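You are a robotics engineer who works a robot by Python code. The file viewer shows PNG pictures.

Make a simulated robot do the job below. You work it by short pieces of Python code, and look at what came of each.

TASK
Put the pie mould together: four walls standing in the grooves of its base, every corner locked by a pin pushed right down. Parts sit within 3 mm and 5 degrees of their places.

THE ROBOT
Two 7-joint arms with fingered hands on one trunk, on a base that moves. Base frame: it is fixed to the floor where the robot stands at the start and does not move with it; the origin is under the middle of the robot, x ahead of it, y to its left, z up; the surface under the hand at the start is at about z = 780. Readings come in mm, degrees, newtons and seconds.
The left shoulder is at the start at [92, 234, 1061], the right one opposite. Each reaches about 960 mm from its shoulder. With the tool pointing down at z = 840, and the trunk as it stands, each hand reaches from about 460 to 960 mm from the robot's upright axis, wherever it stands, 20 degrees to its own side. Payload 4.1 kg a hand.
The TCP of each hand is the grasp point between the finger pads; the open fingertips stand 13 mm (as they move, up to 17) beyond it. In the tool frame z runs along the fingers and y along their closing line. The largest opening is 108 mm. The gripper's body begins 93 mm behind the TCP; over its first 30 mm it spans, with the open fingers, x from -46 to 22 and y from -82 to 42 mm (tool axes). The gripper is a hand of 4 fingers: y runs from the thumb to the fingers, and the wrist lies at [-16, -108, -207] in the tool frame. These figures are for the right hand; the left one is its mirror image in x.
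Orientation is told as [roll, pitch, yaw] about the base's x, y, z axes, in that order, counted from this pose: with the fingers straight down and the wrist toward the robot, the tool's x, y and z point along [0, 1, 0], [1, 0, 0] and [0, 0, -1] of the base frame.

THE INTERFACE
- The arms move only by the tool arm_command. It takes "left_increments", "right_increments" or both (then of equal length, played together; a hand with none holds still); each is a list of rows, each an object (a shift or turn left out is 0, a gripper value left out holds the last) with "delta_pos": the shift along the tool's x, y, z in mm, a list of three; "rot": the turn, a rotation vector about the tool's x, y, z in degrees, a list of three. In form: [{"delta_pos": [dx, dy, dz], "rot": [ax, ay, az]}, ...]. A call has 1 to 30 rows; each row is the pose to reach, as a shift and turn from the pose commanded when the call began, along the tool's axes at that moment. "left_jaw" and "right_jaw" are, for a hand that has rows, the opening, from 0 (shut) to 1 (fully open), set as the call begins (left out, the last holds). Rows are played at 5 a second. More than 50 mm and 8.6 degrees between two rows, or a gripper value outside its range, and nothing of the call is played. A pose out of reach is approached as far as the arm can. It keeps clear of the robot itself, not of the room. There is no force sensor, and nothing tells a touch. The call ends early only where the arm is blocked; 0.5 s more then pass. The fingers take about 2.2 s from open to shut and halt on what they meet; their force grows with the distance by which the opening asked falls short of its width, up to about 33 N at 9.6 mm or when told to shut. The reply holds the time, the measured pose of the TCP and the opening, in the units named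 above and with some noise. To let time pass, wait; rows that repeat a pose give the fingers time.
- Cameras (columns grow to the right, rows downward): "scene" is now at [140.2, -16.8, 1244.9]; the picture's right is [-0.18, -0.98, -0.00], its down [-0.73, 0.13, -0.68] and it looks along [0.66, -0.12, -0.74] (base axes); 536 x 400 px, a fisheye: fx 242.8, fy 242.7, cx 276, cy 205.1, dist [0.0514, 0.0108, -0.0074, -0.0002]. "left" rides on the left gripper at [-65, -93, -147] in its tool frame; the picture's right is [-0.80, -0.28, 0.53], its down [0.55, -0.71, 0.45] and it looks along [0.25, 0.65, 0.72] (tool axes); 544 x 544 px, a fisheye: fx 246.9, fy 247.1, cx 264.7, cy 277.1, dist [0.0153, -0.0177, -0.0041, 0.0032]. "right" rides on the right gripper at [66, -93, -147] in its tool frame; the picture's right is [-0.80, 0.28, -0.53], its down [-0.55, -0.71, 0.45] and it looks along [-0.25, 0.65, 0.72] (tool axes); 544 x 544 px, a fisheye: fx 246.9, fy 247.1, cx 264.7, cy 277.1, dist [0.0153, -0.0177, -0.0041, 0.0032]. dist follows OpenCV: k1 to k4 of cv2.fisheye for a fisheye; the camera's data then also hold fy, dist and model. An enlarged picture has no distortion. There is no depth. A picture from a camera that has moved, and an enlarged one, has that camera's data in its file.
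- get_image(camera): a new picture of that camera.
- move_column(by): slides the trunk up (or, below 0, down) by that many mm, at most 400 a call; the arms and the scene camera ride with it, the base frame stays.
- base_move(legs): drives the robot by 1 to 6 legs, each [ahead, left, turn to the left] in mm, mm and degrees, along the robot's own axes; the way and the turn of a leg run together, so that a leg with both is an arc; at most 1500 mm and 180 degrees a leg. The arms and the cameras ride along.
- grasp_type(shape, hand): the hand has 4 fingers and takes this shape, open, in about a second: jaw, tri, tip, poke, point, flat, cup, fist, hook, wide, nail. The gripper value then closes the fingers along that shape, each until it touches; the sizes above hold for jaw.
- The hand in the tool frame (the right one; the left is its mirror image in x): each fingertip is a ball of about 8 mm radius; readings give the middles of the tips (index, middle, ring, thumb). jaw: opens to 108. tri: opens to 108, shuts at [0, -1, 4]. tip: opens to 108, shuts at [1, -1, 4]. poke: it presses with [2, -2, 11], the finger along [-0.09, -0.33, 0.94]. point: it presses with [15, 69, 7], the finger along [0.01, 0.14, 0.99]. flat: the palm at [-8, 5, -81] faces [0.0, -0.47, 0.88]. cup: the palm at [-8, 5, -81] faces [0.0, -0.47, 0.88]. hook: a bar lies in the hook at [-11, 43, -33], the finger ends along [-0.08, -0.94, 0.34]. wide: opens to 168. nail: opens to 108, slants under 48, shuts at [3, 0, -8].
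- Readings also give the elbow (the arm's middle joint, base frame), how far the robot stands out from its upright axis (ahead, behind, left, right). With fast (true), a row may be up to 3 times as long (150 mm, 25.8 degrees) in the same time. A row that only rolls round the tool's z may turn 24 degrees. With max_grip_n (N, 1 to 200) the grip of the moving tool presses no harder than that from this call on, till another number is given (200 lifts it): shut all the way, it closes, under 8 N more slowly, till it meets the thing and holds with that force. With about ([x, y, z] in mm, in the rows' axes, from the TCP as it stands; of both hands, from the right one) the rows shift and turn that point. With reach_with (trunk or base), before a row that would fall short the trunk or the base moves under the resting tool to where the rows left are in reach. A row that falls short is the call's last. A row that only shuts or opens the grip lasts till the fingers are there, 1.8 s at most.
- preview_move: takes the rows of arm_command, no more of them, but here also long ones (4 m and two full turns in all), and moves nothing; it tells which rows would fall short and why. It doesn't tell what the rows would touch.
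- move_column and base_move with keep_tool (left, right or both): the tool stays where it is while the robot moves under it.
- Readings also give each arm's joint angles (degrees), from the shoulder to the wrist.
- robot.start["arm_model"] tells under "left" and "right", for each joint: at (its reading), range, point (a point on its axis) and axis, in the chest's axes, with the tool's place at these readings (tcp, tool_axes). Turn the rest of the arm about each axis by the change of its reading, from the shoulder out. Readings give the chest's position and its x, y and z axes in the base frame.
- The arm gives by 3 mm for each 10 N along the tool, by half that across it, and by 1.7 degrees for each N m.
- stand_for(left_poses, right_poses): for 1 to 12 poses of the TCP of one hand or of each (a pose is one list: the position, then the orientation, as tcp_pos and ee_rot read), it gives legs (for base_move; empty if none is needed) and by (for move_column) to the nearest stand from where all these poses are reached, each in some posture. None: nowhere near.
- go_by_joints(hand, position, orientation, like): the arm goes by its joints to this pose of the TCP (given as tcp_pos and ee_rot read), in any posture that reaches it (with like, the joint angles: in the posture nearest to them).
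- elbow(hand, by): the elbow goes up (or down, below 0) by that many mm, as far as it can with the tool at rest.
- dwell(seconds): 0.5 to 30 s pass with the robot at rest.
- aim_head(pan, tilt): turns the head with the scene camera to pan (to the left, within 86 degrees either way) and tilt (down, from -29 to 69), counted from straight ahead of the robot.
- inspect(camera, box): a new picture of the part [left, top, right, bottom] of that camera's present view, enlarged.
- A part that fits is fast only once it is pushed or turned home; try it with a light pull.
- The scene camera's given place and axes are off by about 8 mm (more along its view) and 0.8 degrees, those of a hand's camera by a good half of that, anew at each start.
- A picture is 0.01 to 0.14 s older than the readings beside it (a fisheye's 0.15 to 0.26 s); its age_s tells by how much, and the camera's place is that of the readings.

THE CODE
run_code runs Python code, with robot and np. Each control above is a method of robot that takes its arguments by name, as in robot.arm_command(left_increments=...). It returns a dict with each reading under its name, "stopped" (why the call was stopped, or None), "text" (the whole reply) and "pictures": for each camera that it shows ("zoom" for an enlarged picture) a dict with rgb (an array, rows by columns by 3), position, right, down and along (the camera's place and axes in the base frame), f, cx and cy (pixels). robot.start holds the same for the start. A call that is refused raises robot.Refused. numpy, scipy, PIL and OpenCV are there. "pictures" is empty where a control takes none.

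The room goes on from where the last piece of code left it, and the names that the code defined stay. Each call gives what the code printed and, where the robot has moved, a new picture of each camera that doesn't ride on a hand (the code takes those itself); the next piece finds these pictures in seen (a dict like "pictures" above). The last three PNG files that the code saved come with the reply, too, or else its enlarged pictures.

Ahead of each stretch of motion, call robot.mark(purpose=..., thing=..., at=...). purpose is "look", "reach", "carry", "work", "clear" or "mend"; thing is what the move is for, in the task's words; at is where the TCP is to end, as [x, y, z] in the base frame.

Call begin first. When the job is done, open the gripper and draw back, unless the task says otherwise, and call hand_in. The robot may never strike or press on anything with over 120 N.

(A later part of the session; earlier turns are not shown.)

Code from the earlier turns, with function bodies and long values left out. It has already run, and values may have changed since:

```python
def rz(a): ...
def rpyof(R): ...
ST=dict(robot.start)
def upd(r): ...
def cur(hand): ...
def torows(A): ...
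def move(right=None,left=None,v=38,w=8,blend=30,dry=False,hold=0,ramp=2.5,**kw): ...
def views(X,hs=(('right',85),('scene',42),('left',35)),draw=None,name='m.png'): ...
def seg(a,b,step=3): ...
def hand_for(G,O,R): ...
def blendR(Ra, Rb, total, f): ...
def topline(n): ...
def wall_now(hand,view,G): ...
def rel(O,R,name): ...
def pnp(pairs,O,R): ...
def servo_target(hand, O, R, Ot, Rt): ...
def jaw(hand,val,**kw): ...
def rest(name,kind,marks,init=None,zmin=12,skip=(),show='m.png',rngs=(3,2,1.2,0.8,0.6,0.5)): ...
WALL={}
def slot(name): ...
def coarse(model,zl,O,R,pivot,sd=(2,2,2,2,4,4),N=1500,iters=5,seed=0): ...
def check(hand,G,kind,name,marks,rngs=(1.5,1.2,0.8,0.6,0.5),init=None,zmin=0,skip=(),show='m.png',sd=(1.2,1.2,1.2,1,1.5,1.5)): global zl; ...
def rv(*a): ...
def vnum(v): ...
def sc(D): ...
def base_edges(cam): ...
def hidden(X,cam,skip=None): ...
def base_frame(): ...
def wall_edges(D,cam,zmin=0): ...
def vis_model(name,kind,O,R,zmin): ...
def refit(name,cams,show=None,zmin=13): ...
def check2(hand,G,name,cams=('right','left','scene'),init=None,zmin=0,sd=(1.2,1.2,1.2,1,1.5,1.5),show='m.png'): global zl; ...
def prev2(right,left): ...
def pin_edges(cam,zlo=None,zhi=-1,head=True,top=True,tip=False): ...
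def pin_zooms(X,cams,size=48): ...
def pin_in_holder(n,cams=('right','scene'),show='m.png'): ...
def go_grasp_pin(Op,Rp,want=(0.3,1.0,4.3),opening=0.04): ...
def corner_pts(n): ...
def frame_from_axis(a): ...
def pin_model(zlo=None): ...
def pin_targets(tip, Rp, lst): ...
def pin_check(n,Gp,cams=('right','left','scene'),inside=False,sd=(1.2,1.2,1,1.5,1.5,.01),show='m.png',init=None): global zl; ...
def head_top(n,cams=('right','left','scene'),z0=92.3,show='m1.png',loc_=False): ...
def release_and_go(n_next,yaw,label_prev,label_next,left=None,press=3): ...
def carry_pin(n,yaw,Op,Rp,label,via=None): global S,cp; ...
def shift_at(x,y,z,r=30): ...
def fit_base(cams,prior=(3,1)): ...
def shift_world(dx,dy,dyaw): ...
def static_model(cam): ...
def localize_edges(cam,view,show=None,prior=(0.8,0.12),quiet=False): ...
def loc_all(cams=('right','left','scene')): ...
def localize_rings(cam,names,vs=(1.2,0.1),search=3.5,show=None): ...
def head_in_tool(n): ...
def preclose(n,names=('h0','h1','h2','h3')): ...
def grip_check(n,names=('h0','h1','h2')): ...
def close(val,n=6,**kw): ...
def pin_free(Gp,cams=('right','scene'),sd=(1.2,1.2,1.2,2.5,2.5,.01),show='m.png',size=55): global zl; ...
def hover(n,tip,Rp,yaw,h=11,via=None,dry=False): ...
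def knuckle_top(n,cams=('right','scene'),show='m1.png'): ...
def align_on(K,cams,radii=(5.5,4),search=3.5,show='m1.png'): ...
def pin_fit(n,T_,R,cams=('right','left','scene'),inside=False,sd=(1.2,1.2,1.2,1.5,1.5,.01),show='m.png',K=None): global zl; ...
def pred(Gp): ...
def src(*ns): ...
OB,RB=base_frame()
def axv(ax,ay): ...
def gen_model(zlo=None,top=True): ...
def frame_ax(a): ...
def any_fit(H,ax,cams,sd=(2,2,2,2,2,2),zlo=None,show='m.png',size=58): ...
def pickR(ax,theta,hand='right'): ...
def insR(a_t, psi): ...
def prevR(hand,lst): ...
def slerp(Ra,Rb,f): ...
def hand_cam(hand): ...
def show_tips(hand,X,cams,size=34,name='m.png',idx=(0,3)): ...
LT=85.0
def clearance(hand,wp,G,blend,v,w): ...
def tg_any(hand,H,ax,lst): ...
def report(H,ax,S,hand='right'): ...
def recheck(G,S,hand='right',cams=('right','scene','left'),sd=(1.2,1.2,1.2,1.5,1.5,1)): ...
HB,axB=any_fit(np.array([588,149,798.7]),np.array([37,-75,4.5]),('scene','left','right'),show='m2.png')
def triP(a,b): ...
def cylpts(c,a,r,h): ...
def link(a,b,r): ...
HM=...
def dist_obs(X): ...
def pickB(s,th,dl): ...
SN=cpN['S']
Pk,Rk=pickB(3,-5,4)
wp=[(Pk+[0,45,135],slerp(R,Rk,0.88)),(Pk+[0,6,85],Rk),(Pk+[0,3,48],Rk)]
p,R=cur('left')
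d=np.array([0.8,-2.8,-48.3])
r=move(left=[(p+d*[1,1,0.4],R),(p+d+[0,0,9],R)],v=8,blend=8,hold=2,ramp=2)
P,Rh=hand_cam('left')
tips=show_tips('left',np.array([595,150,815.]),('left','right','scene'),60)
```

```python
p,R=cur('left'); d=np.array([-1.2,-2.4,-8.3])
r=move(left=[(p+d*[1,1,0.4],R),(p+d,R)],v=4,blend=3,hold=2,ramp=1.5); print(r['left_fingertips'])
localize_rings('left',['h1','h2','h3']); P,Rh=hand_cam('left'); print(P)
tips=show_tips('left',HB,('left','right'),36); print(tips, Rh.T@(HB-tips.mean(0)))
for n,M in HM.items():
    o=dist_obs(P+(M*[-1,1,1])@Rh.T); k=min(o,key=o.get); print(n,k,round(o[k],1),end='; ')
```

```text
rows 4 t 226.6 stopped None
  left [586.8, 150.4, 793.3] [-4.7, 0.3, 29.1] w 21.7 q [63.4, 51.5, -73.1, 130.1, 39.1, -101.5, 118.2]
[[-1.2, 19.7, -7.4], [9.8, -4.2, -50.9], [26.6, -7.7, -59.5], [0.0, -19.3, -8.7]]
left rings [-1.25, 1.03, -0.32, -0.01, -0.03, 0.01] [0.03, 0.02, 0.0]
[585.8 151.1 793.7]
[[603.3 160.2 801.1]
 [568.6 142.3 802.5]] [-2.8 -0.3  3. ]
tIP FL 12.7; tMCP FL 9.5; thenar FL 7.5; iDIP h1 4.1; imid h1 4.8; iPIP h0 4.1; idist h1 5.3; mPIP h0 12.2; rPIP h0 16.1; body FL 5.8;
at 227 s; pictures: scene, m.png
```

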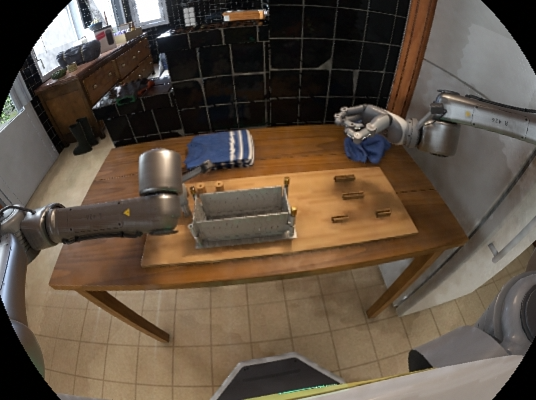

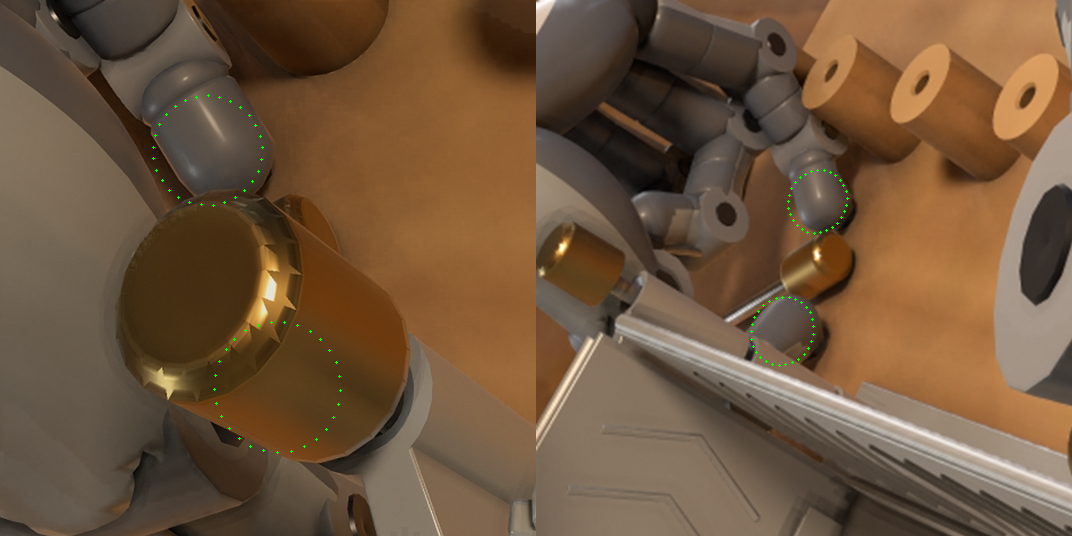

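```python
p,R=cur('left')
r=upd(robot.arm_command(left_increments=torows([np.r_[R.T@[0,0,-1.2],0,0,0]]*7),left_jaw=0,max_grip_n=5))
print(r['time_s'],r['left_tcp_pos'],r['left_width'],r['left_fingertips'],r['stopped'])
localize_rings('left',['h1','h2','h3'])
tips=show_tips('left',HB,('left','right'),30); P,Rh=hand_cam('left'); print(tips,Rh.T@(HB-tips.mean(0)))
```

```text
228.5 [587.5, 150.8, 791.5] 9.7 [[-2.9, 14.6, -6.9], [8.8, -4.4, -58.9], [26.3, -6.9, -67.9], [-2.3, -11.0, -8.5]] None
left rings [0.71, 1.24, 0.91, -0.02, 0.01, 0.02] [0.01, 0.02, 0.02]
[[599.  157.1 800.3]
 [576.3 145.3 802. ]] [-2.  -1.8  2.3]
at 228 s; pictures: scene, m.png
```

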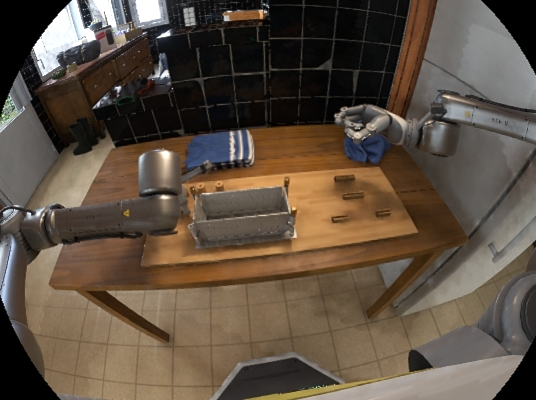

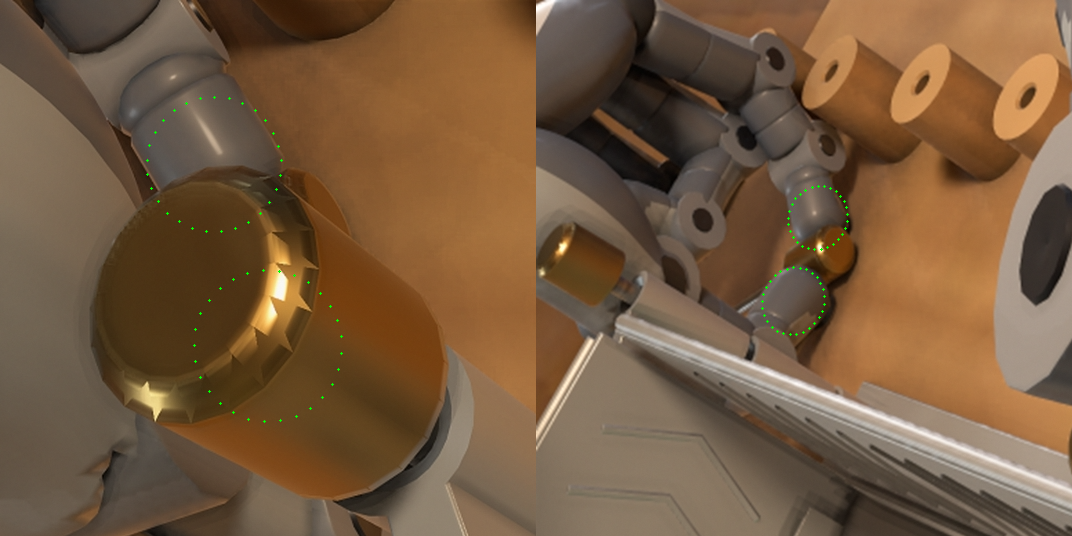

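```python
robot.mark(purpose='carry',thing='pin for the near left corner',at=(SN+[0,0,87]).round(1).tolist())
p,R=cur('left')
r=move(left=[(p+[0,0,32],R),(p+[-3,10,66],R)],v=8,ramp=3,hold=2,blend=12); print(r['left_fingertips'])
loc_all(('scene','right')); localize_rings('left',['h1','h2','h3'])
P,Rh=hand_cam('left'); tips=P+np.array(ST['left_fingertips'])[[0,3]]@Rh.T
H,ax=any_fit(tips.mean(0)-[0,0,3.5]+axB*2,rz(3)@axB,('left','scene','right'),sd=(2,2,2,4,4,4))
print('head in tool',Rh.T@(H-P),'rel. tips',Rh.T@(H-tips.mean(0)),'axis in tool',(Rh.T@ax).round(3).tolist())
```

```text
rows 12 t 231.8 stopped None
  left [583.5, 159.6, 857.5] [-4.7, 0.3, 29.1] w 7.9 q [68.5, 55.2, -67.2, 133.7, 48.5, -104.9, 116.9]
[[-3.8, 13.5, -6.6], [9.0, -3.4, -62.4], [28.3, -4.4, -69.0], [-2.3, -11.0, -8.5]]
scene_t [-0.06, 0.05, 0.22, 0.01, 0.0, 0.01] 244 271 0.05
right_t [-0.28, 0.47, -1.27, -0.02, -0.09, 0.0] 318 345 0.05
left rings [-1.86, 1.12, -0.86, -0.02, -0.03, 0.02] [0.02, 0.03, 0.04]
coarse [ 1.6 -0.7 -2.4 -2.2 -1.3  3.8]
head [586.2 159.8 862.6] tip [549.4 234.5 854. ] axis [ 0.4 -0.9  0.1] {'n': 201, 'inl': 133, 'med': 0.14, 'sd': [0.1, 0.18, 0.14, 1.32, 2.67, 0.34]}
head in tool [-3.5  1.7 -4.5] rel. tips [-0.5  0.5  3. ] axis in tool [-0.998, -0.051, -0.021]
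at 232 s; pictures: scene, m.png
```

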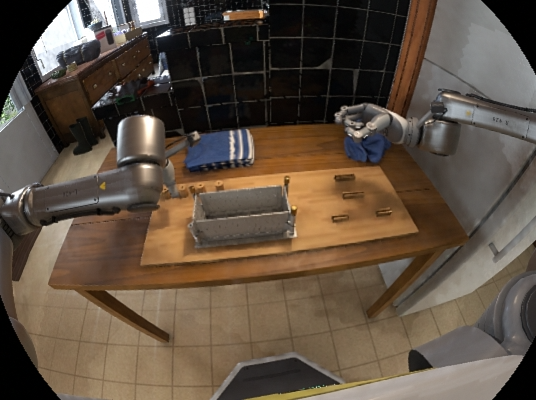

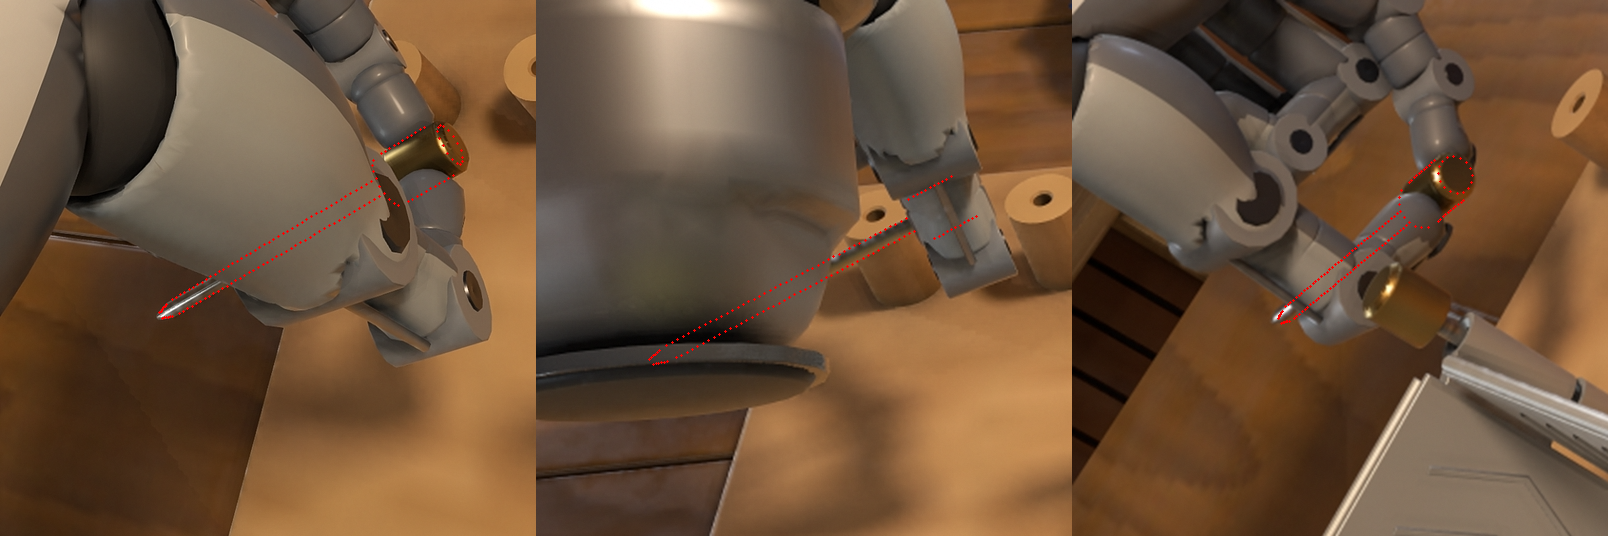

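```python
c2=[('scene','scene_t'),('right','right_t')]
refit('left',c2); refit('near',c2)
cp=corner_pts('NL'); S=cp['S']; print({k:(RB.T@(v-S)).round(1).tolist() for k,v in cp.items()})
K=knuckle_top('NL',cams=('scene','right'))
G=(Rh.T@(H-P),Rh.T@ax)
Ri=insR(G[1],-14); p,R=cur('left')
Hh=np.r_[K[:2],864+12+LT]; Pi=Hh-Ri@G[0]
wp=[(p+[-5,8,55],slerp(R,Ri,0.2)),(np.r_[(p[:2]+Pi[:2])/2+[0,22],972],slerp(R,Ri,0.65)),(Pi+[0,3,14],slerp(R,Ri,0.98)),(Pi,Ri)]
clearance('left',wp,G,[35,50,10],22,6.5)
move(left=wp,blend=[35,50,10],v=22,w=6.5,dry=True); print(rpyof(Ri))
print(prevR('left',wp+[(Pi-[0,0,45],Ri),(Pi-[0,0,88],Ri)]))
```

```text
left ([-0.18, 0.61, -0.33], [0.01, 3.38, -0.16]) {'n': 299, 'inl': 241, 'med': 0.1, 'sd': [0.07, 0.14, 0.06, 0.13, 0.07, 0.06]}
near ([-0.4, 0.16, -0.15], [-0.15, 3.42, 0.09]) {'n': 322, 'inl': 259, 'med': 0.07, 'sd': [0.11, 0.05, 0.07, 0.05, 0.1, 0.02]}
{'top': [-0.6, 4.0, 68.8], 'bot': [-0.6, 2.3, 38.9], 'ltop': [-2.0, -0.3, 36.6], 'lbot': [-0.5, -0.2, 12.6], 'S': [0.0, 0.0, 0.0]}
scene [-0.85, 3.88, 69.11] right [-0.47, 3.4, 69.11] tri [-0.52, 4.04, 68.79] [0.0, 0.0]
[583. 160. 861.] tip [550. 234. 856.] clear 128 wrist [ 473.  142. 1067.] cam [ 528.   72. 1016.]
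[582. 162. 873.] tip [550. 236. 862.] clear 130 wrist [ 470.  159. 1079.] cam [ 524.   85. 1032.]
[580. 164. 891.] tip [552. 239. 873.] clear 133 wrist [ 467.  186. 1095.] cam [ 518.  106. 1056.]
[577. 166. 908.] tip [551. 239. 881.] clear 133 wrist [ 462.  213. 1106.] cam [ 510.  127. 1077.]
[570. 165. 920.] tip [548. 236. 887.] clear 131 wrist [ 456.  238. 1112.] cam [ 501.  147. 1092.]
[562. 163. 930.] tip [542. 231. 889.] clear 126 wrist [ 449.  260. 1111.] cam [ 490.  166. 1102.]
[553. 161. 939.] tip [536. 225. 891.] clear 120 wrist [ 442.  280. 1108.] cam [ 479.  185. 1109.]
[544. 159. 949.] tip [531. 218. 894.] clear 113 wrist [ 437.  299. 1103.] cam [ 470.  203. 1114.]
[535. 157. 958.] tip [524. 210. 897.] clear 106 wrist [ 432.  316. 1095.] cam [ 461.  220. 1116.]
[525. 153. 965.] tip [517. 200. 898.] clear 96 wrist [ 427.  330. 1083.] cam [ 452.  235. 1115.]
[514. 147. 969.] tip [509. 187. 898.] clear 83 wrist [ 422.  339. 1067.] cam [ 443.  247. 1109.]
[501. 139. 972.] tip [499. 171. 897.] clear 68 wrist [ 417.  343. 1048.] cam [ 434.  256. 1099.]
[488. 129. 972.] tip [488. 154. 894.] clear 50 wrist [ 412.  343. 1025.] cam [ 425.  261. 1086.]
[475. 119. 972.] tip [476. 135. 892.] clear 33 wrist [ 407.  341. 1002.] cam [ 416.  265. 1070.]
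[463. 109. 971.] tip [465. 118. 890.] clear 21 wrist [403. 335. 978.] cam [ 408.  267. 1054.]
[459. 105. 962.] tip [462. 109. 880.] clear 10 wrist [403. 332. 958.] cam [ 407.  267. 1037.]
[459. 104. 957.] tip [462. 108. 876.] clear 5 wrist [404. 331. 951.] cam [ 408.  267. 1031.]
17 rows: every row is in reach
left fingertips at the last pose, as now bent (base frame): [[473.0, 108.0, 959.0], [470.0, 165.0, 949.0], [469.0, 173.0, 931.0], [450.0, 115.0, 960.0]]
[-88.8   2.9 -14. ]
every row is in reach
left fingertips at the last pose, as now bent (base frame): [[473.0, 108.0, 871.0], [470.0, 165.0, 861.0], [469.0, 173.0, 843.0], [450.0, 116.0, 872.0]]
at 232 s; pictures: scene, m1.png
```

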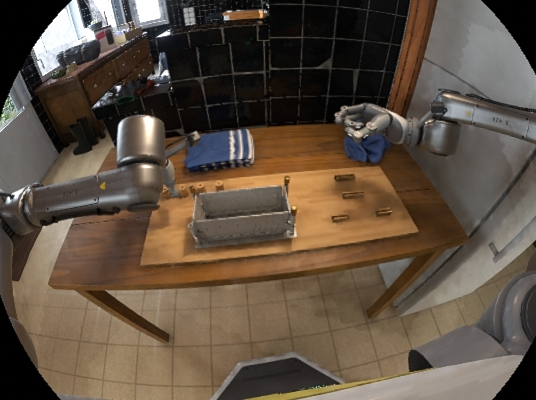

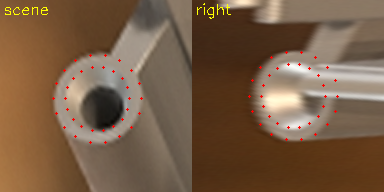

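```python
Ri=rv(*(-np.degrees(np.cross(axv(0,3.0)/np.linalg.norm(axv(0,3.0)),[0,0,1.]))))@insR(G[1],-14)
a0=Ri@G[1]; print(np.degrees(RB.T@a0)[:2])
Pi=np.r_[K[:2],864]+a0*(12+LT)-Ri@G[0]
wp=[(p+[-5,8,55],slerp(R,Ri,0.2)),(np.r_[(p[:2]+Pi[:2])/2+[0,22],972],slerp(R,Ri,0.65)),(Pi+[0,3,14],slerp(R,Ri,0.98)),(Pi,Ri)]
r=move(left=wp,blend=[35,50,10],v=22,w=6.5,hold=3); print(r['left_fingertips'],r['left_elbow'])
H,ax,G=recheck(G,S,hand='left',sd=(2,2,2,4,4,1))
K=knuckle_top('NL',cams=('scene','left'))
print('tip rel K',RB.T@(H-ax*LT-K))
```

```text
[-0.  3.]
rows 18 t 237.2 stopped None
  left [459.0, 110.0, 957.3] [-91.7, 2.5, -14.1] w 7.3 q [26.1, 79.2, -46.5, 142.4, 68.8, 6.1, 92.0]
[[-3.8, 13.5, -6.6], [9.0, -3.4, -62.4], [28.3, -4.4, -69.0], [-2.3, -11.0, -8.5]] [186.4, 602.5, 985.7]
right_t [-0.18, -0.35, 0.03, 0.09, -0.08, 0.0] 322 350 0.05
scene_t [-0.11, -0.1, 0.31, 0.01, 0.0, -0.01] 243 268 0.05
left_t [0.13, 0.94, -0.72, -0.05, -0.03, -0.12] 151 158 0.05
coarse [-1.1  0.6  0.7  1.4 -1.1  1.2]
head [461.  114.7 959.8] tip [462.1 113.3 876.1] axis [-0.  0.  1.] {'n': 331, 'inl': 269, 'med': 0.09, 'sd': [0.05, 0.06, 0.09, 0.09, 0.08, 2.97]}
tip [-0.9  9.3 80.1] head [ -2.   10.7 165.1] axis deg [-0.8  0.9] head in tool [-3.5  0.6 -4.4] axis in tool [-0.998, -0.062, 0.017]
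scene [-0.78, 3.85, 69.11] left [-0.62, 4.33, 69.11] tri [-0.47, 3.96, 68.77] [0.0, 0.0]
tip rel K [-0.2  5.2 11. ]
at 237 s; pictures: scene, m.png, m1.png
```

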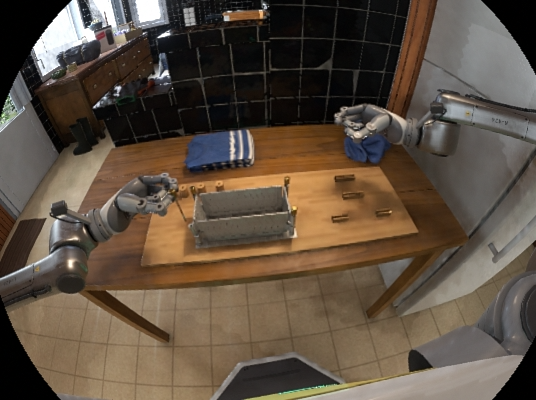

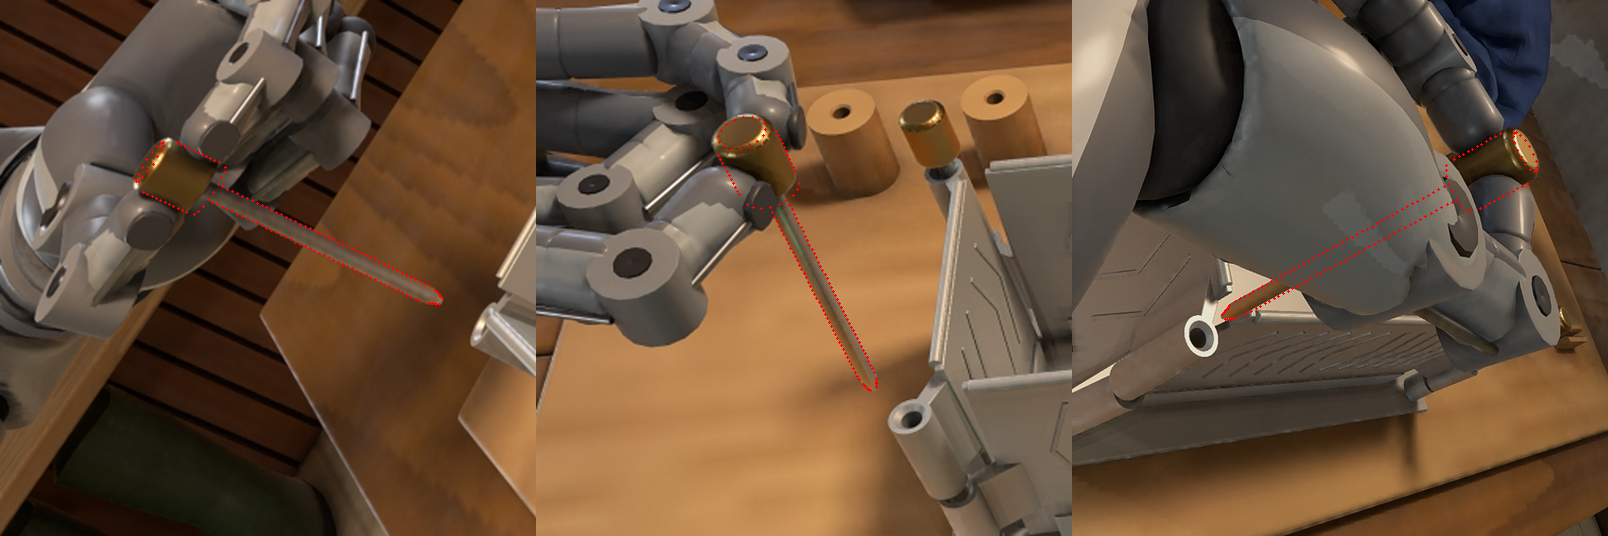

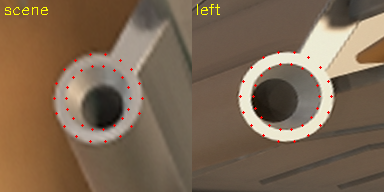

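```python
a=axv(0,2.3)
tg=tg_any('left',H,ax,[(S+RB@[-0.5,4.2,73.5],a),(S+RB@[-0.5,3.6,61.5],a)])
print(prevR('left',tg).split('\n')[0])
robot.mark(purpose='work',thing='pin into the near left corner',at=tg[-1][0].round(1).tolist())
r=move(left=tg,v=4,w=1.5,blend=2,hold=2,ramp=1.5); print(r['left_fingertips'])
H,ax,G=recheck(G,S,hand='left')
```

```text
every row is in reach
rows 7 t 239.5 stopped None
  left [460.5, 104.7, 938.8] [-93.1, 2.9, -14.4] w 8.3 q [25.9, 76.9, -49.3, 141.0, 67.7, 7.6, 91.0]
[[-3.8, 13.5, -6.6], [9.0, -3.4, -62.4], [28.3, -4.4, -69.0], [-2.3, -11.0, -8.5]]
right_t [-0.19, -0.38, -0.0, 0.1, -0.08, 0.0] 319 350 0.05
scene_t [-0.12, 0.04, 0.16, 0.01, -0.0, 0.01] 233 263 0.05
left_t [-0.84, 0.7, -0.91, -0.04, -0.08, -0.07] 163 185 0.06
coarse [ 0.7  0.4  1.  -0.5  0.4 -1.7]
head [462.3 110.2 943. ] tip [462.1 106.7 859.4] axis [0. 0. 1.] {'n': 288, 'inl': 246, 'med': 0.1, 'sd': [0.05, 0.06, 0.08, 0.1, 0.15, 3.0]}
tip [-0.5  2.8 63.4] head [ -0.5   6.3 148.3] axis deg [-0.   2.4] head in tool [-4.6  1.1 -4.8] axis in tool [-0.998, -0.061, 0.013]
at 240 s; pictures: scene, m.png
```

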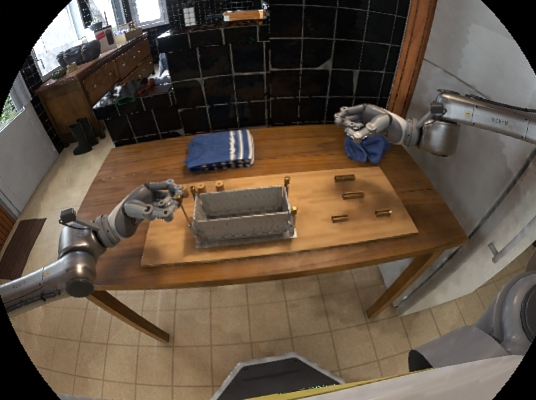

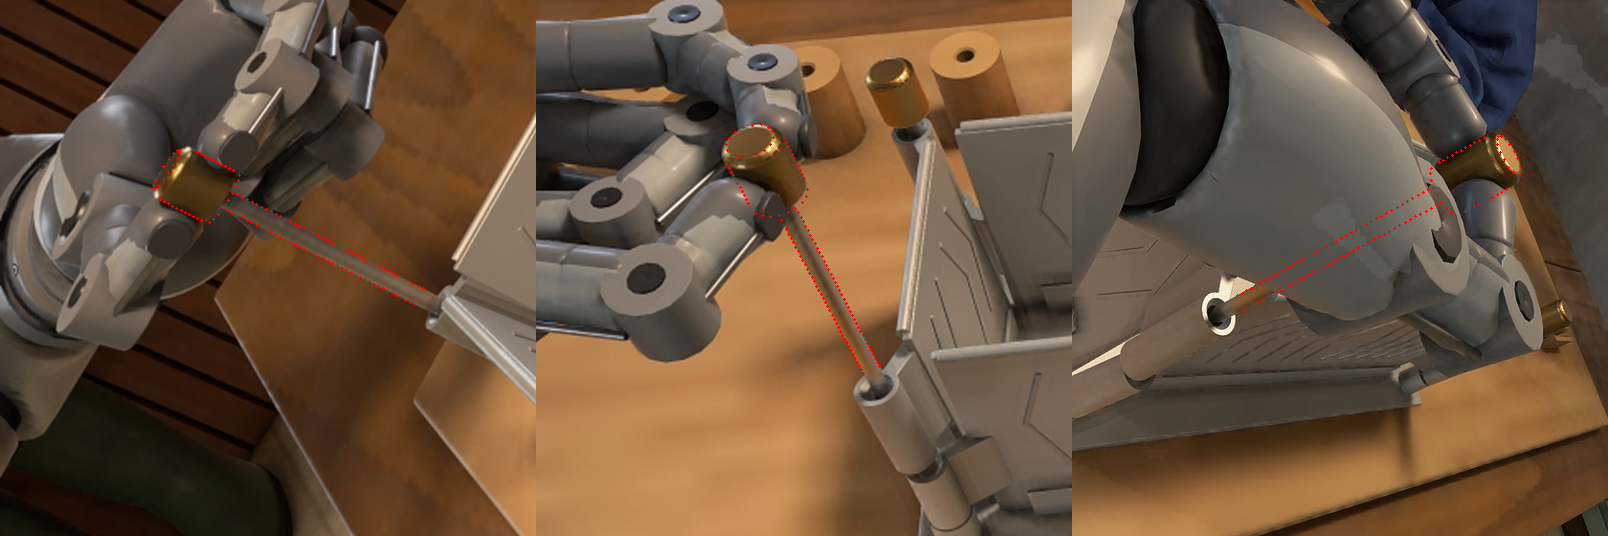

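```python
tg=tg_any('left',H,ax,[(S+RB@[-0.5,2.3,50.5],axv(0,2.0)),(S+RB@[-0.6,0.2,43.5],axv(0,0))])
r=move(left=tg,v=4,w=1.2,blend=3,hold=2,ramp=1.5); print(r['left_fingertips'])
H,ax,G=recheck(G,S,hand='left')
c3=[('scene','scene_t'),('right','right_t'),('left','left_t')]
O_,R_=WALL['left']; Os,Rs=slot('left'); WALL['left']=(O_,Rs@rv(0,1.2,0))
refit('left',c3); refit('near',c3)
cp=corner_pts('NL'); print({k:(RB.T@(v-S)).round(1).tolist() for k,v in cp.items()})
```

```text
rows 7 t 241.8 stopped None
  left [459.3, 98.7, 918.0] [-90.8, 3.2, -14.3] w 8.2 q [24.4, 74.7, -48.9, 140.3, 66.8, 4.4, 88.8]
[[-3.8, 13.5, -6.6], [9.0, -3.4, -62.4], [28.3, -4.4, -69.0], [-2.1, -12.2, -8.6]]
right_t [-0.18, -0.38, 0.01, 0.1, -0.08, 0.0] 317 348 0.05
scene_t [-0.16, -0.11, 0.35, 0.01, 0.0, -0.01] 227 254 0.05
left_t [-0.57, 0.25, -0.82, 0.03, -0.1, -0.04] 164 186 0.05
coarse [-0.6 -1.1  0.7  0.7  0.3 -1.6]
head [461.5 104.2 922.7] tip [461.8 104.9 839. ] axis [-0. -0.  1.] {'n': 216, 'inl': 178, 'med': 0.06, 'sd': [0.05, 0.06, 0.09, 0.14, 0.12, 3.0]}
tip [-0.6  1.  43.1] head [ -1.    0.3 128.1] axis deg [-0.2 -0.5] head in tool [-5.1  0.6 -3.9] axis in tool [-0.998, -0.059, 0.023]
left ([-0.31, 0.55, -0.35], [-0.05, 1.7, -0.1]) {'n': 392, 'inl': 327, 'med': 0.1, 'sd': [0.06, 0.13, 0.04, 0.12, 0.05, 0.05]}
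near ([-0.08, 0.1, -0.01], [-0.16, 3.23, 0.05]) {'n': 424, 'inl': 340, 'med': 0.09, 'sd': [0.09, 0.05, 0.05, 0.04, 0.08, 0.02]}
{'top': [-0.6, 1.8, 69.0], 'bot': [-0.6, 0.9, 39.2], 'ltop': [-2.1, -0.2, 36.8], 'lbot': [-0.7, -0.1, 12.8], 'S': [0.0, 0.0, 0.0]}
at 242 s; pictures: scene, m.png
```

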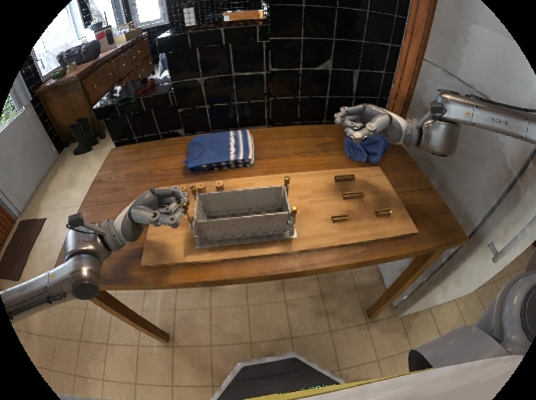

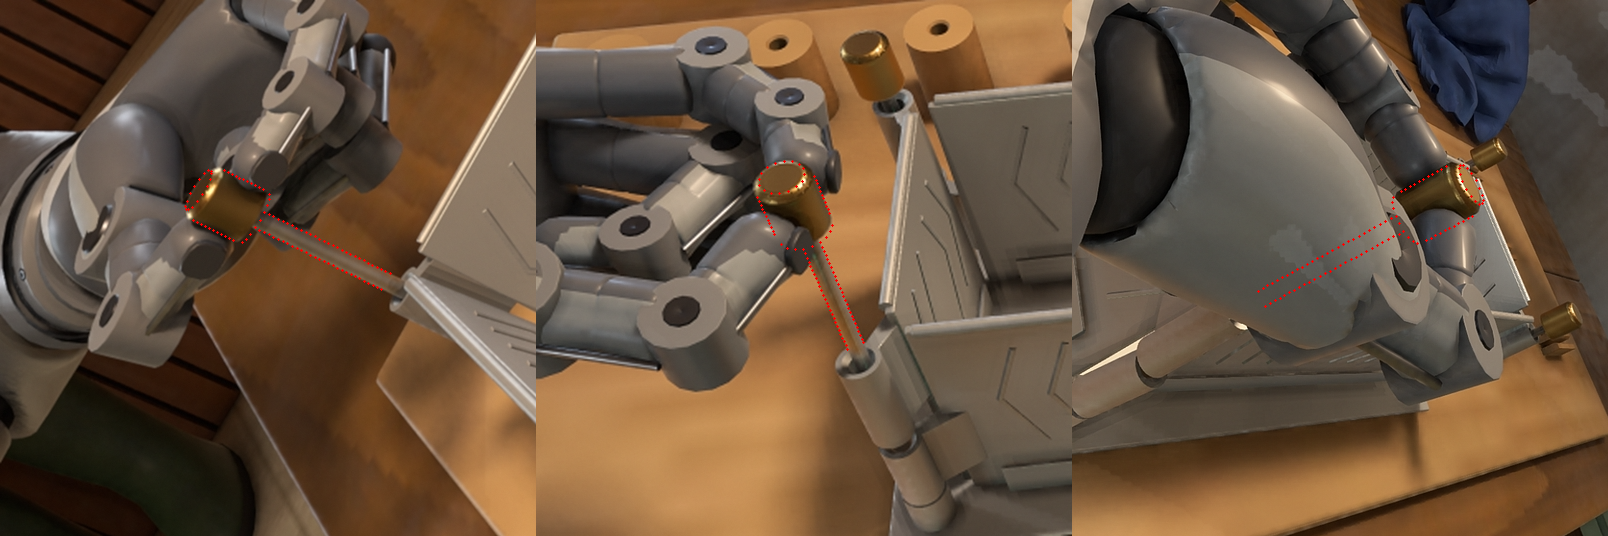

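```python
p,R=cur('left')
r=move(left=[(p+RB@[0,-0.7,-8],R),(p+RB@[0.7,-0.7,-28],R)],v=4.5,blend=3,hold=2,ramp=1.5); print(r['left_fingertips'],r['left_elbow'])
H,ax,G=recheck(G,S,hand='left',sd=(1.2,1.2,2,1,1,1))
zs=views(S+[0,0,80],hs=(('left',90),('scene',40),('right',32)),name='m1.png')
```

```text
rows 8 t 244.3 stopped None
  left [459.2, 97.6, 890.3] [-90.8, 3.2, -14.3] w 7.7 q [25.9, 74.1, -55.1, 137.9, 64.5, 8.1, 87.5]
[[-3.4, 13.8, -7.9], [9.0, -3.4, -62.4], [28.3, -4.4, -69.0], [-2.1, -12.2, -8.6]] [195.2, 594.4, 957.5]
right_t [-0.18, -0.36, -0.02, 0.1, -0.08, 0.0] 319 346 0.05
scene_t [-0.14, -0.08, 0.34, 0.01, -0.0, -0.01] 253 278 0.05
left_t [-0.47, 1.4, -1.42, 0.0, -0.12, -0.04] 155 185 0.09
coarse [-0.2  0.6 -0.7 -1.2  0.4 -0.2]
head [462.  103.8 895.2] tip [461.8 103.5 811.5] axis [0. 0. 1.] {'n': 149, 'inl': 109, 'med': 0.14, 'sd': [0.05, 0.07, 0.09, 0.32, 0.26, 3.0]}
tip [-0.6 -0.4 15.5] head [ -0.4  -0.1 100.5] axis deg [0.1 0.2] head in tool [-4.8  0.4 -4.3] axis in tool [-0.998, -0.056, 0.009]
at 244 s; pictures: scene, m.png, m1.png
```

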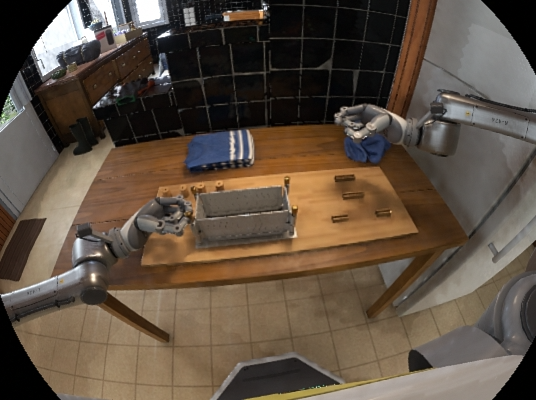

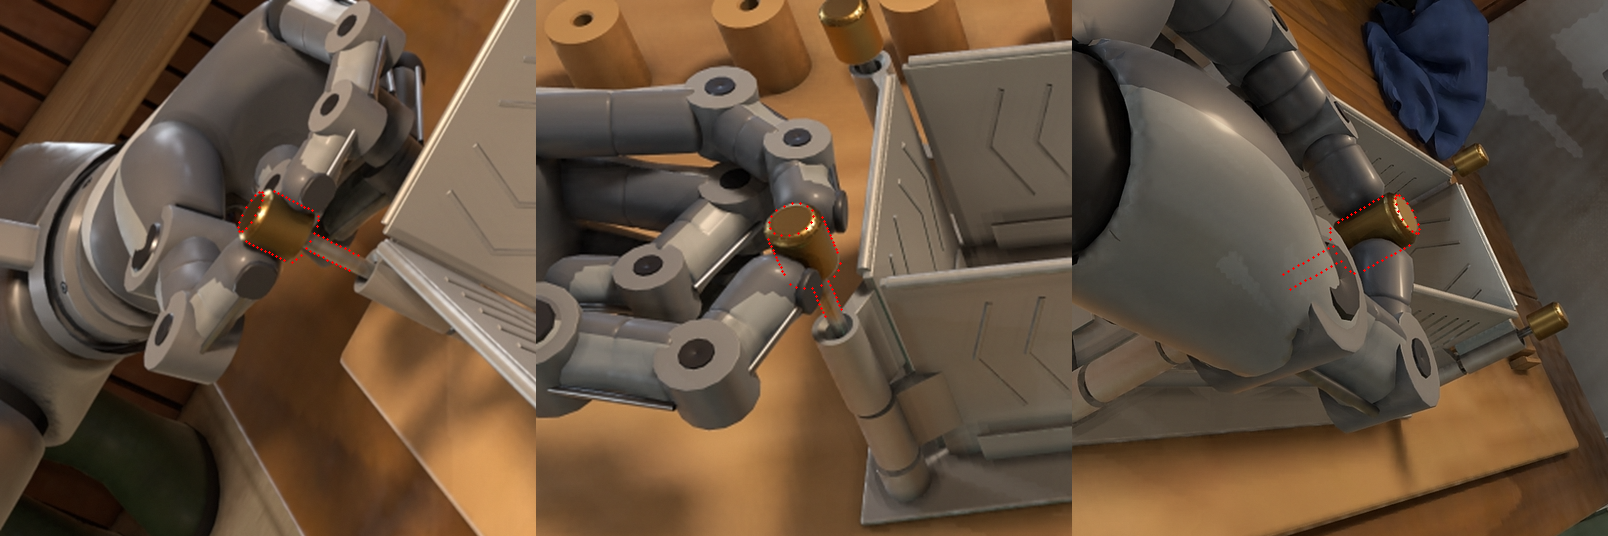

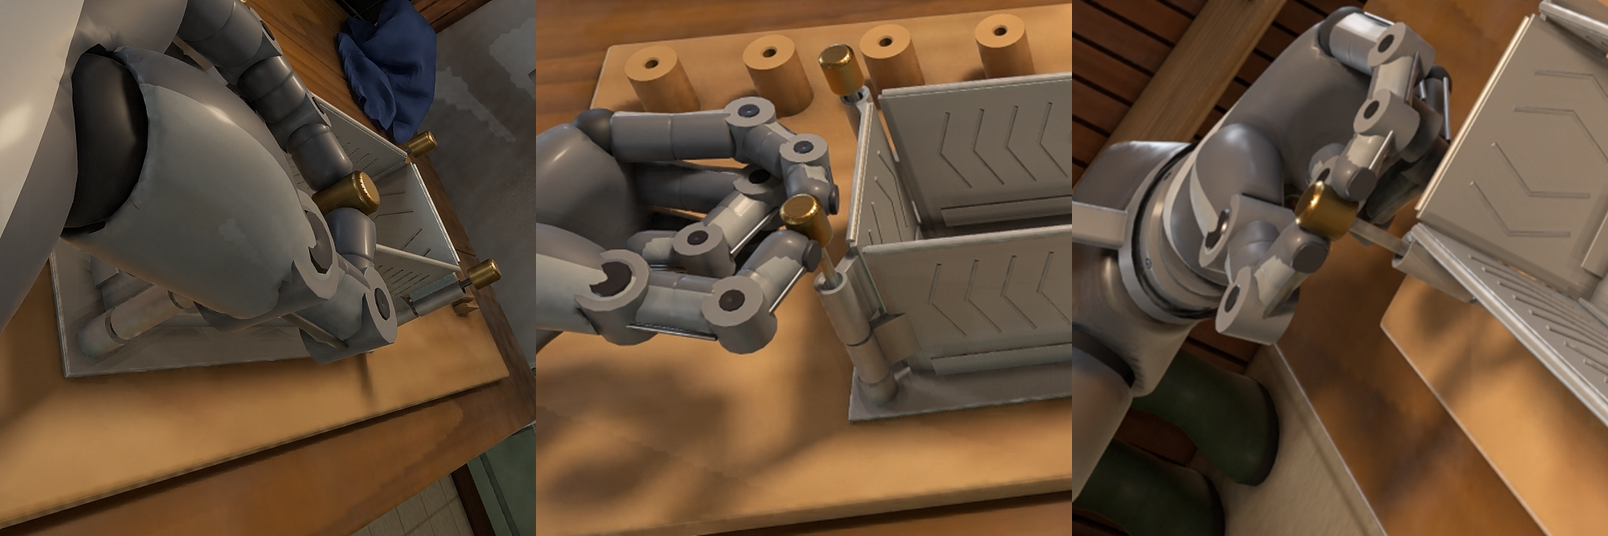

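```python
p,R=cur('left')
r=move(left=[(p+RB@[0.4,0,-19.2],R)],v=4.5,hold=2,ramp=1.5); print(r['left_fingertips'])
H,ax,G=recheck(G,S,hand='left',sd=(1.2,1.2,2,1,1,1))
print('head top',(RB.T@(H+ax*8.6-S)).round(1))
head_top('FL',cams=('scene','right'),show=None)
O_,R_=WALL['left']; Os,Rs=slot('left'); WALL['left']=(O_,Rs@rv(0,0.8,0))
for n in ('left','near','far','right'): refit(n,c3)
zs=views(S+[0,0,65],hs=(('left',80),('scene',30),('right',26)),name='m1.png')
```

```text
rows 6 t 246.4 stopped None
  left [459.9, 98.6, 871.4] [-90.8, 3.2, -14.3] w 7.5 q [26.9, 73.3, -59.2, 135.9, 62.4, 10.6, 87.2]
[[-3.9, 11.9, -8.4], [9.0, -3.4, -62.4], [28.3, -4.4, -69.0], [-2.5, -11.1, -8.4]]
right_t [-0.15, -0.49, -0.07, 0.09, -0.07, -0.0] 322 349 0.05
scene_t [-0.1, 0.01, 0.22, 0.01, 0.0, 0.0] 243 278 0.05
left_t [-0.91, 1.61, -0.92, -0.1, -0.08, 0.01] 169 205 0.09
coarse [ 0.2 -0.9  2.4  1.  -2.2  1.2]
head [462.3 101.6 878.1] tip [462.  100.3 794.4] axis [0. 0. 1.] {'n': 124, 'inl': 75, 'med': 0.18, 'sd': [0.14, 0.19, 0.08, 0.83, 0.62, 3.0]}
tip [-0.2 -3.6 -1.6] head [-0.  -2.2 83.4] axis deg [0.1 0.9] head in tool [-7.1  0.7 -2.8] axis in tool [-0.998, -0.058, -0.004]
head top [ 0.  -2.1 92. ]
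coarse [-1.6 -0.2 -0.2 -0.   0.   0. ]
FL head top rel. socket floor [-1.46, -0.08, 92.15] {'n': 60, 'inl': 47, 'med': 0.09, 'sd': [0.11, 0.12, 0.12, 0.29, 0.29, 0.3]}
left ([-0.28, 0.44, -0.43], [-0.08, -0.66, 0.02]) {'n': 375, 'inl': 289, 'med': 0.11, 'sd': [0.07, 0.13, 0.04, 0.12, 0.06, 0.06]}
near ([-0.79, 0.73, 1.22], [-0.56, 3.53, 0.46]) {'n': 397, 'inl': 279, 'med': 0.12, 'sd': [0.1, 0.05, 0.07, 0.04, 0.09, 0.03]}
far ([0.01, 0.45, 0.04], [0.11, -0.16, 0.05]) {'n': 352, 'inl': 272, 'med': 0.11, 'sd': [0.1, 0.06, 0.05, 0.04, 0.1, 0.02]}
right ([-0.34, -0.18, -0.69], [0.06, 2.21, -0.03]) {'n': 411, 'inl': 335, 'med': 0.1, 'sd': [0.06, 0.14, 0.05, 0.13, 0.05, 0.05]}
at 246 s; pictures: scene, m.png, m1.png
```

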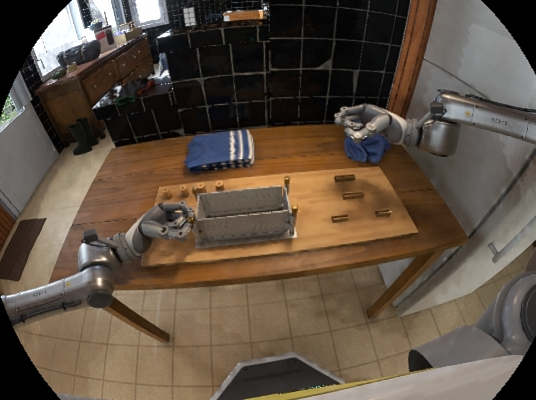

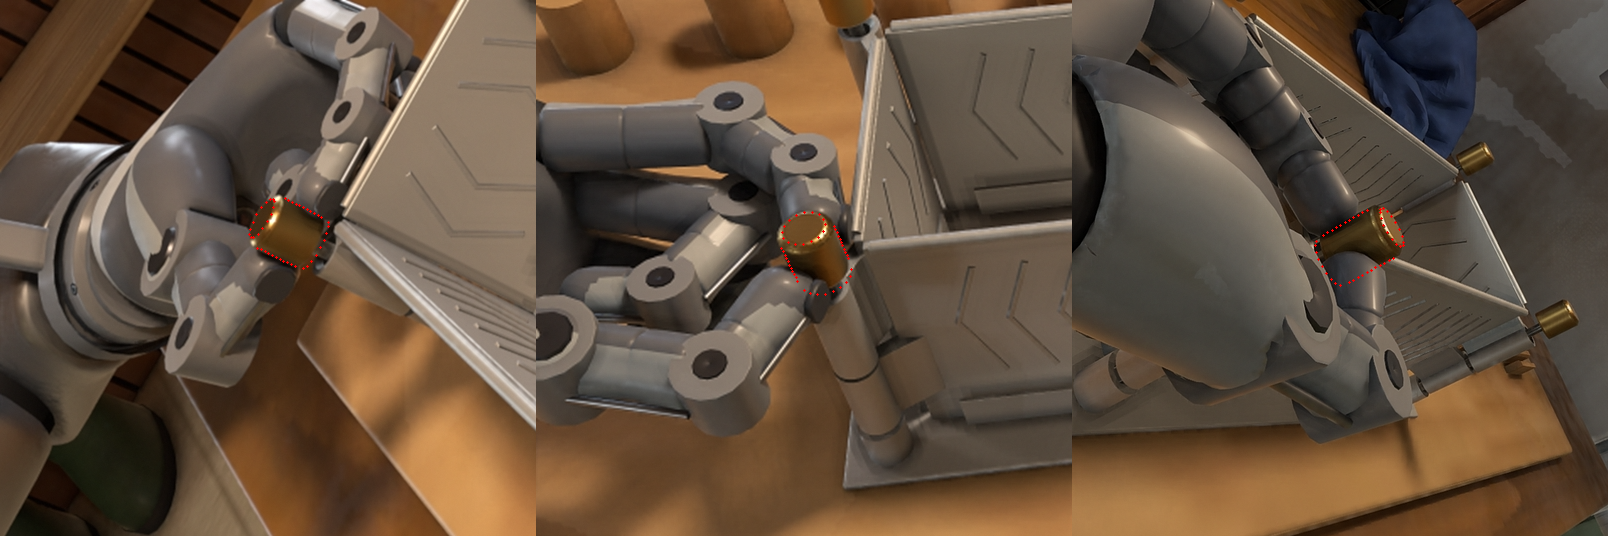

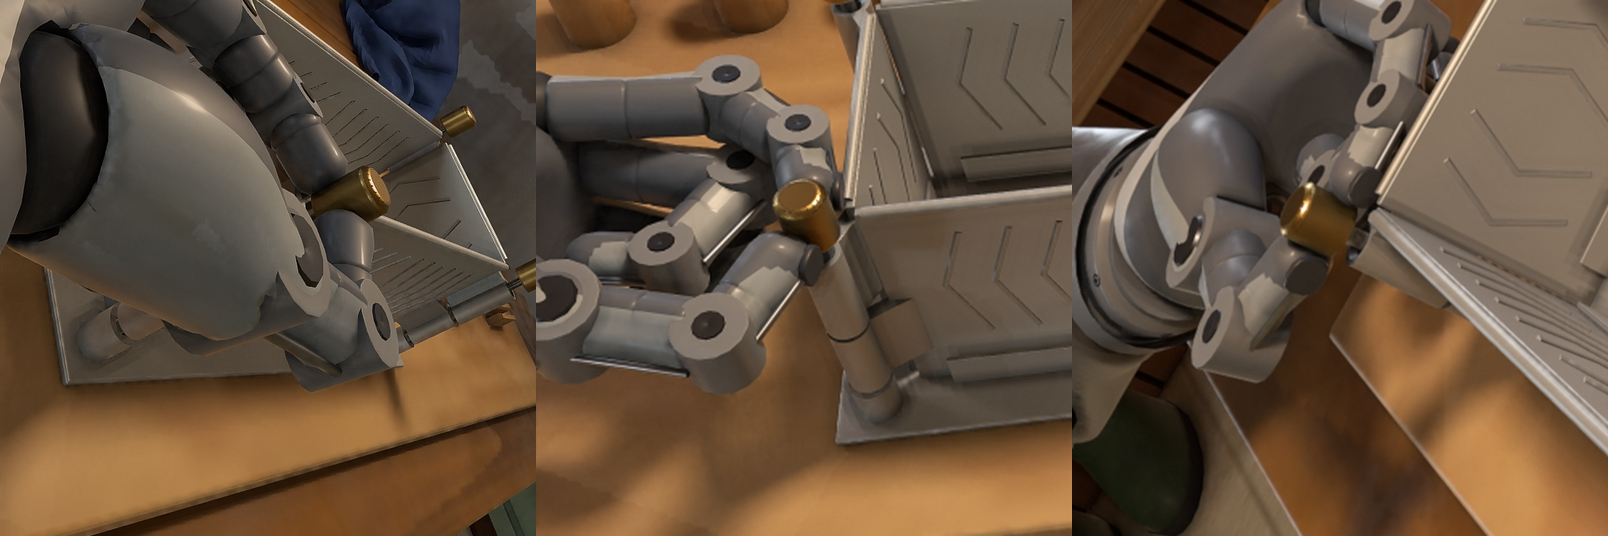

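```python
p,R=cur('left')
robot.mark(purpose='clear',thing='near left pin',at=(p+[45,130,115]).round(1).tolist())
r=upd(robot.arm_command(left_increments=torows([np.r_[R.T@(np.array([0,1.5,1.5])*k),0,0,0] for k in (0.5,1,1,1)]),left_jaw=0.22,max_grip_n=200)); print(r['left_width'],r['left_fingertips'],r['left_tcp_pos'])
p,R=cur('left')
wp=[(p+[7,28,10],R),(p+[55,125,110],R)]
move(left=wp,v=24,blend=20,dry=True)
r=move(left=wp,v=24,blend=20,hold=2)
loc_all()
for n in ('FL','FR','NR','NL'): head_top(n,cams=('scene','left','right'),show=None)
for n,lean in (('left',1.5),('near',3.2),('far',0),('right',2)):
    Os,Rs=slot(n); WALL[n]=(Os+Rs@[-0.2,0,0],Rs@rv(0,lean,0)); refit(n,c3,show='m1.png' if n=='near' else None)
zs=views(OB+[0,0,45],hs=(('left',115),('scene',70),('right',95)),name='m.png')
```

```text
23.3 [[-2.4, 20.1, -7.2], [9.3, -3.6, -52.1], [26.9, -7.0, -61.4], [0.1, -19.4, -9.1]] [459.9, 99.4, 872.8]
10 rows: every row is in reach
left fingertips at the last pose, as now bent (base frame): [[537.0, 228.0, 984.0], [524.0, 276.0, 973.0], [522.0, 286.0, 956.0], [498.0, 239.0, 984.0]]
rows 10 t 250.3 stopped None
  left [515.5, 224.4, 982.0] [-90.8, 3.2, -14.3] w 23.6 q [50.5, 94.0, -78.2, 123.3, 37.9, 36.2, 128.7]
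right_t [-0.21, -0.33, 0.01, 0.11, -0.08, 0.01] 323 351 0.05
left_t [0.38, 0.56, -0.24, 0.06, -0.01, -0.06] 144 162 0.05
scene_t [-0.05, 0.1, 0.09, 0.0, -0.0, 0.01] 255 275 0.05
coarse [-1.3  2.1  0.1 -0.   0.  -0. ]
FL head top rel. socket floor [-1.55, 2.07, 92.31] {'n': 58, 'inl': 47, 'med': 0.11, 'sd': [0.12, 0.13, 0.13, 0.29, 0.29, 0.3]}
coarse [-0.5 -1.8 -0.3 -0.  -0.  -0. ]
FR head top rel. socket floor [-0.13, -1.97, 91.75] {'n': 85, 'inl': 66, 'med': 0.14, 'sd': [0.09, 0.11, 0.12, 0.29, 0.28, 0.3]}
coarse [ 0.2 -3.4 -0.9  0.  -0.   0. ]
NR head top rel. socket floor [0.59, -3.61, 91.38] {'n': 79, 'inl': 63, 'med': 0.06, 'sd': [0.07, 0.13, 0.14, 0.29, 0.27, 0.3]}
coarse [-1.6  0.  -0.1  0.  -0.   0. ]
NL head top rel. socket floor [-1.75, 0.05, 92.26] {'n': 90, 'inl': 67, 'med': 0.11, 'sd': [0.08, 0.12, 0.09, 0.28, 0.27, 0.3]}
left ([0.12, 0.34, -0.41], [-0.09, 0.55, 0.27]) {'n': 400, 'inl': 324, 'med': 0.1, 'sd': [0.06, 0.13, 0.05, 0.12, 0.06, 0.06]}
near ([-1.32, 0.98, 0.6], [0.06, 3.61, 0.04]) {'n': 453, 'inl': 281, 'med': 0.16, 'sd': [0.08, 0.06, 0.06, 0.04, 0.08, 0.02]}
far ([0.04, 0.53, -0.04], [0.24, -0.22, 0.04]) {'n': 304, 'inl': 246, 'med': 0.11, 'sd': [0.08, 0.07, 0.08, 0.05, 0.09, 0.02]}
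right ([-0.25, -0.19, -0.71], [0.05, 2.14, -0.03]) {'n': 406, 'inl': 321, 'med': 0.1, 'sd': [0.06, 0.14, 0.05, 0.13, 0.05, 0.05]}
at 250 s; pictures: scene, m1.png, m.png
```

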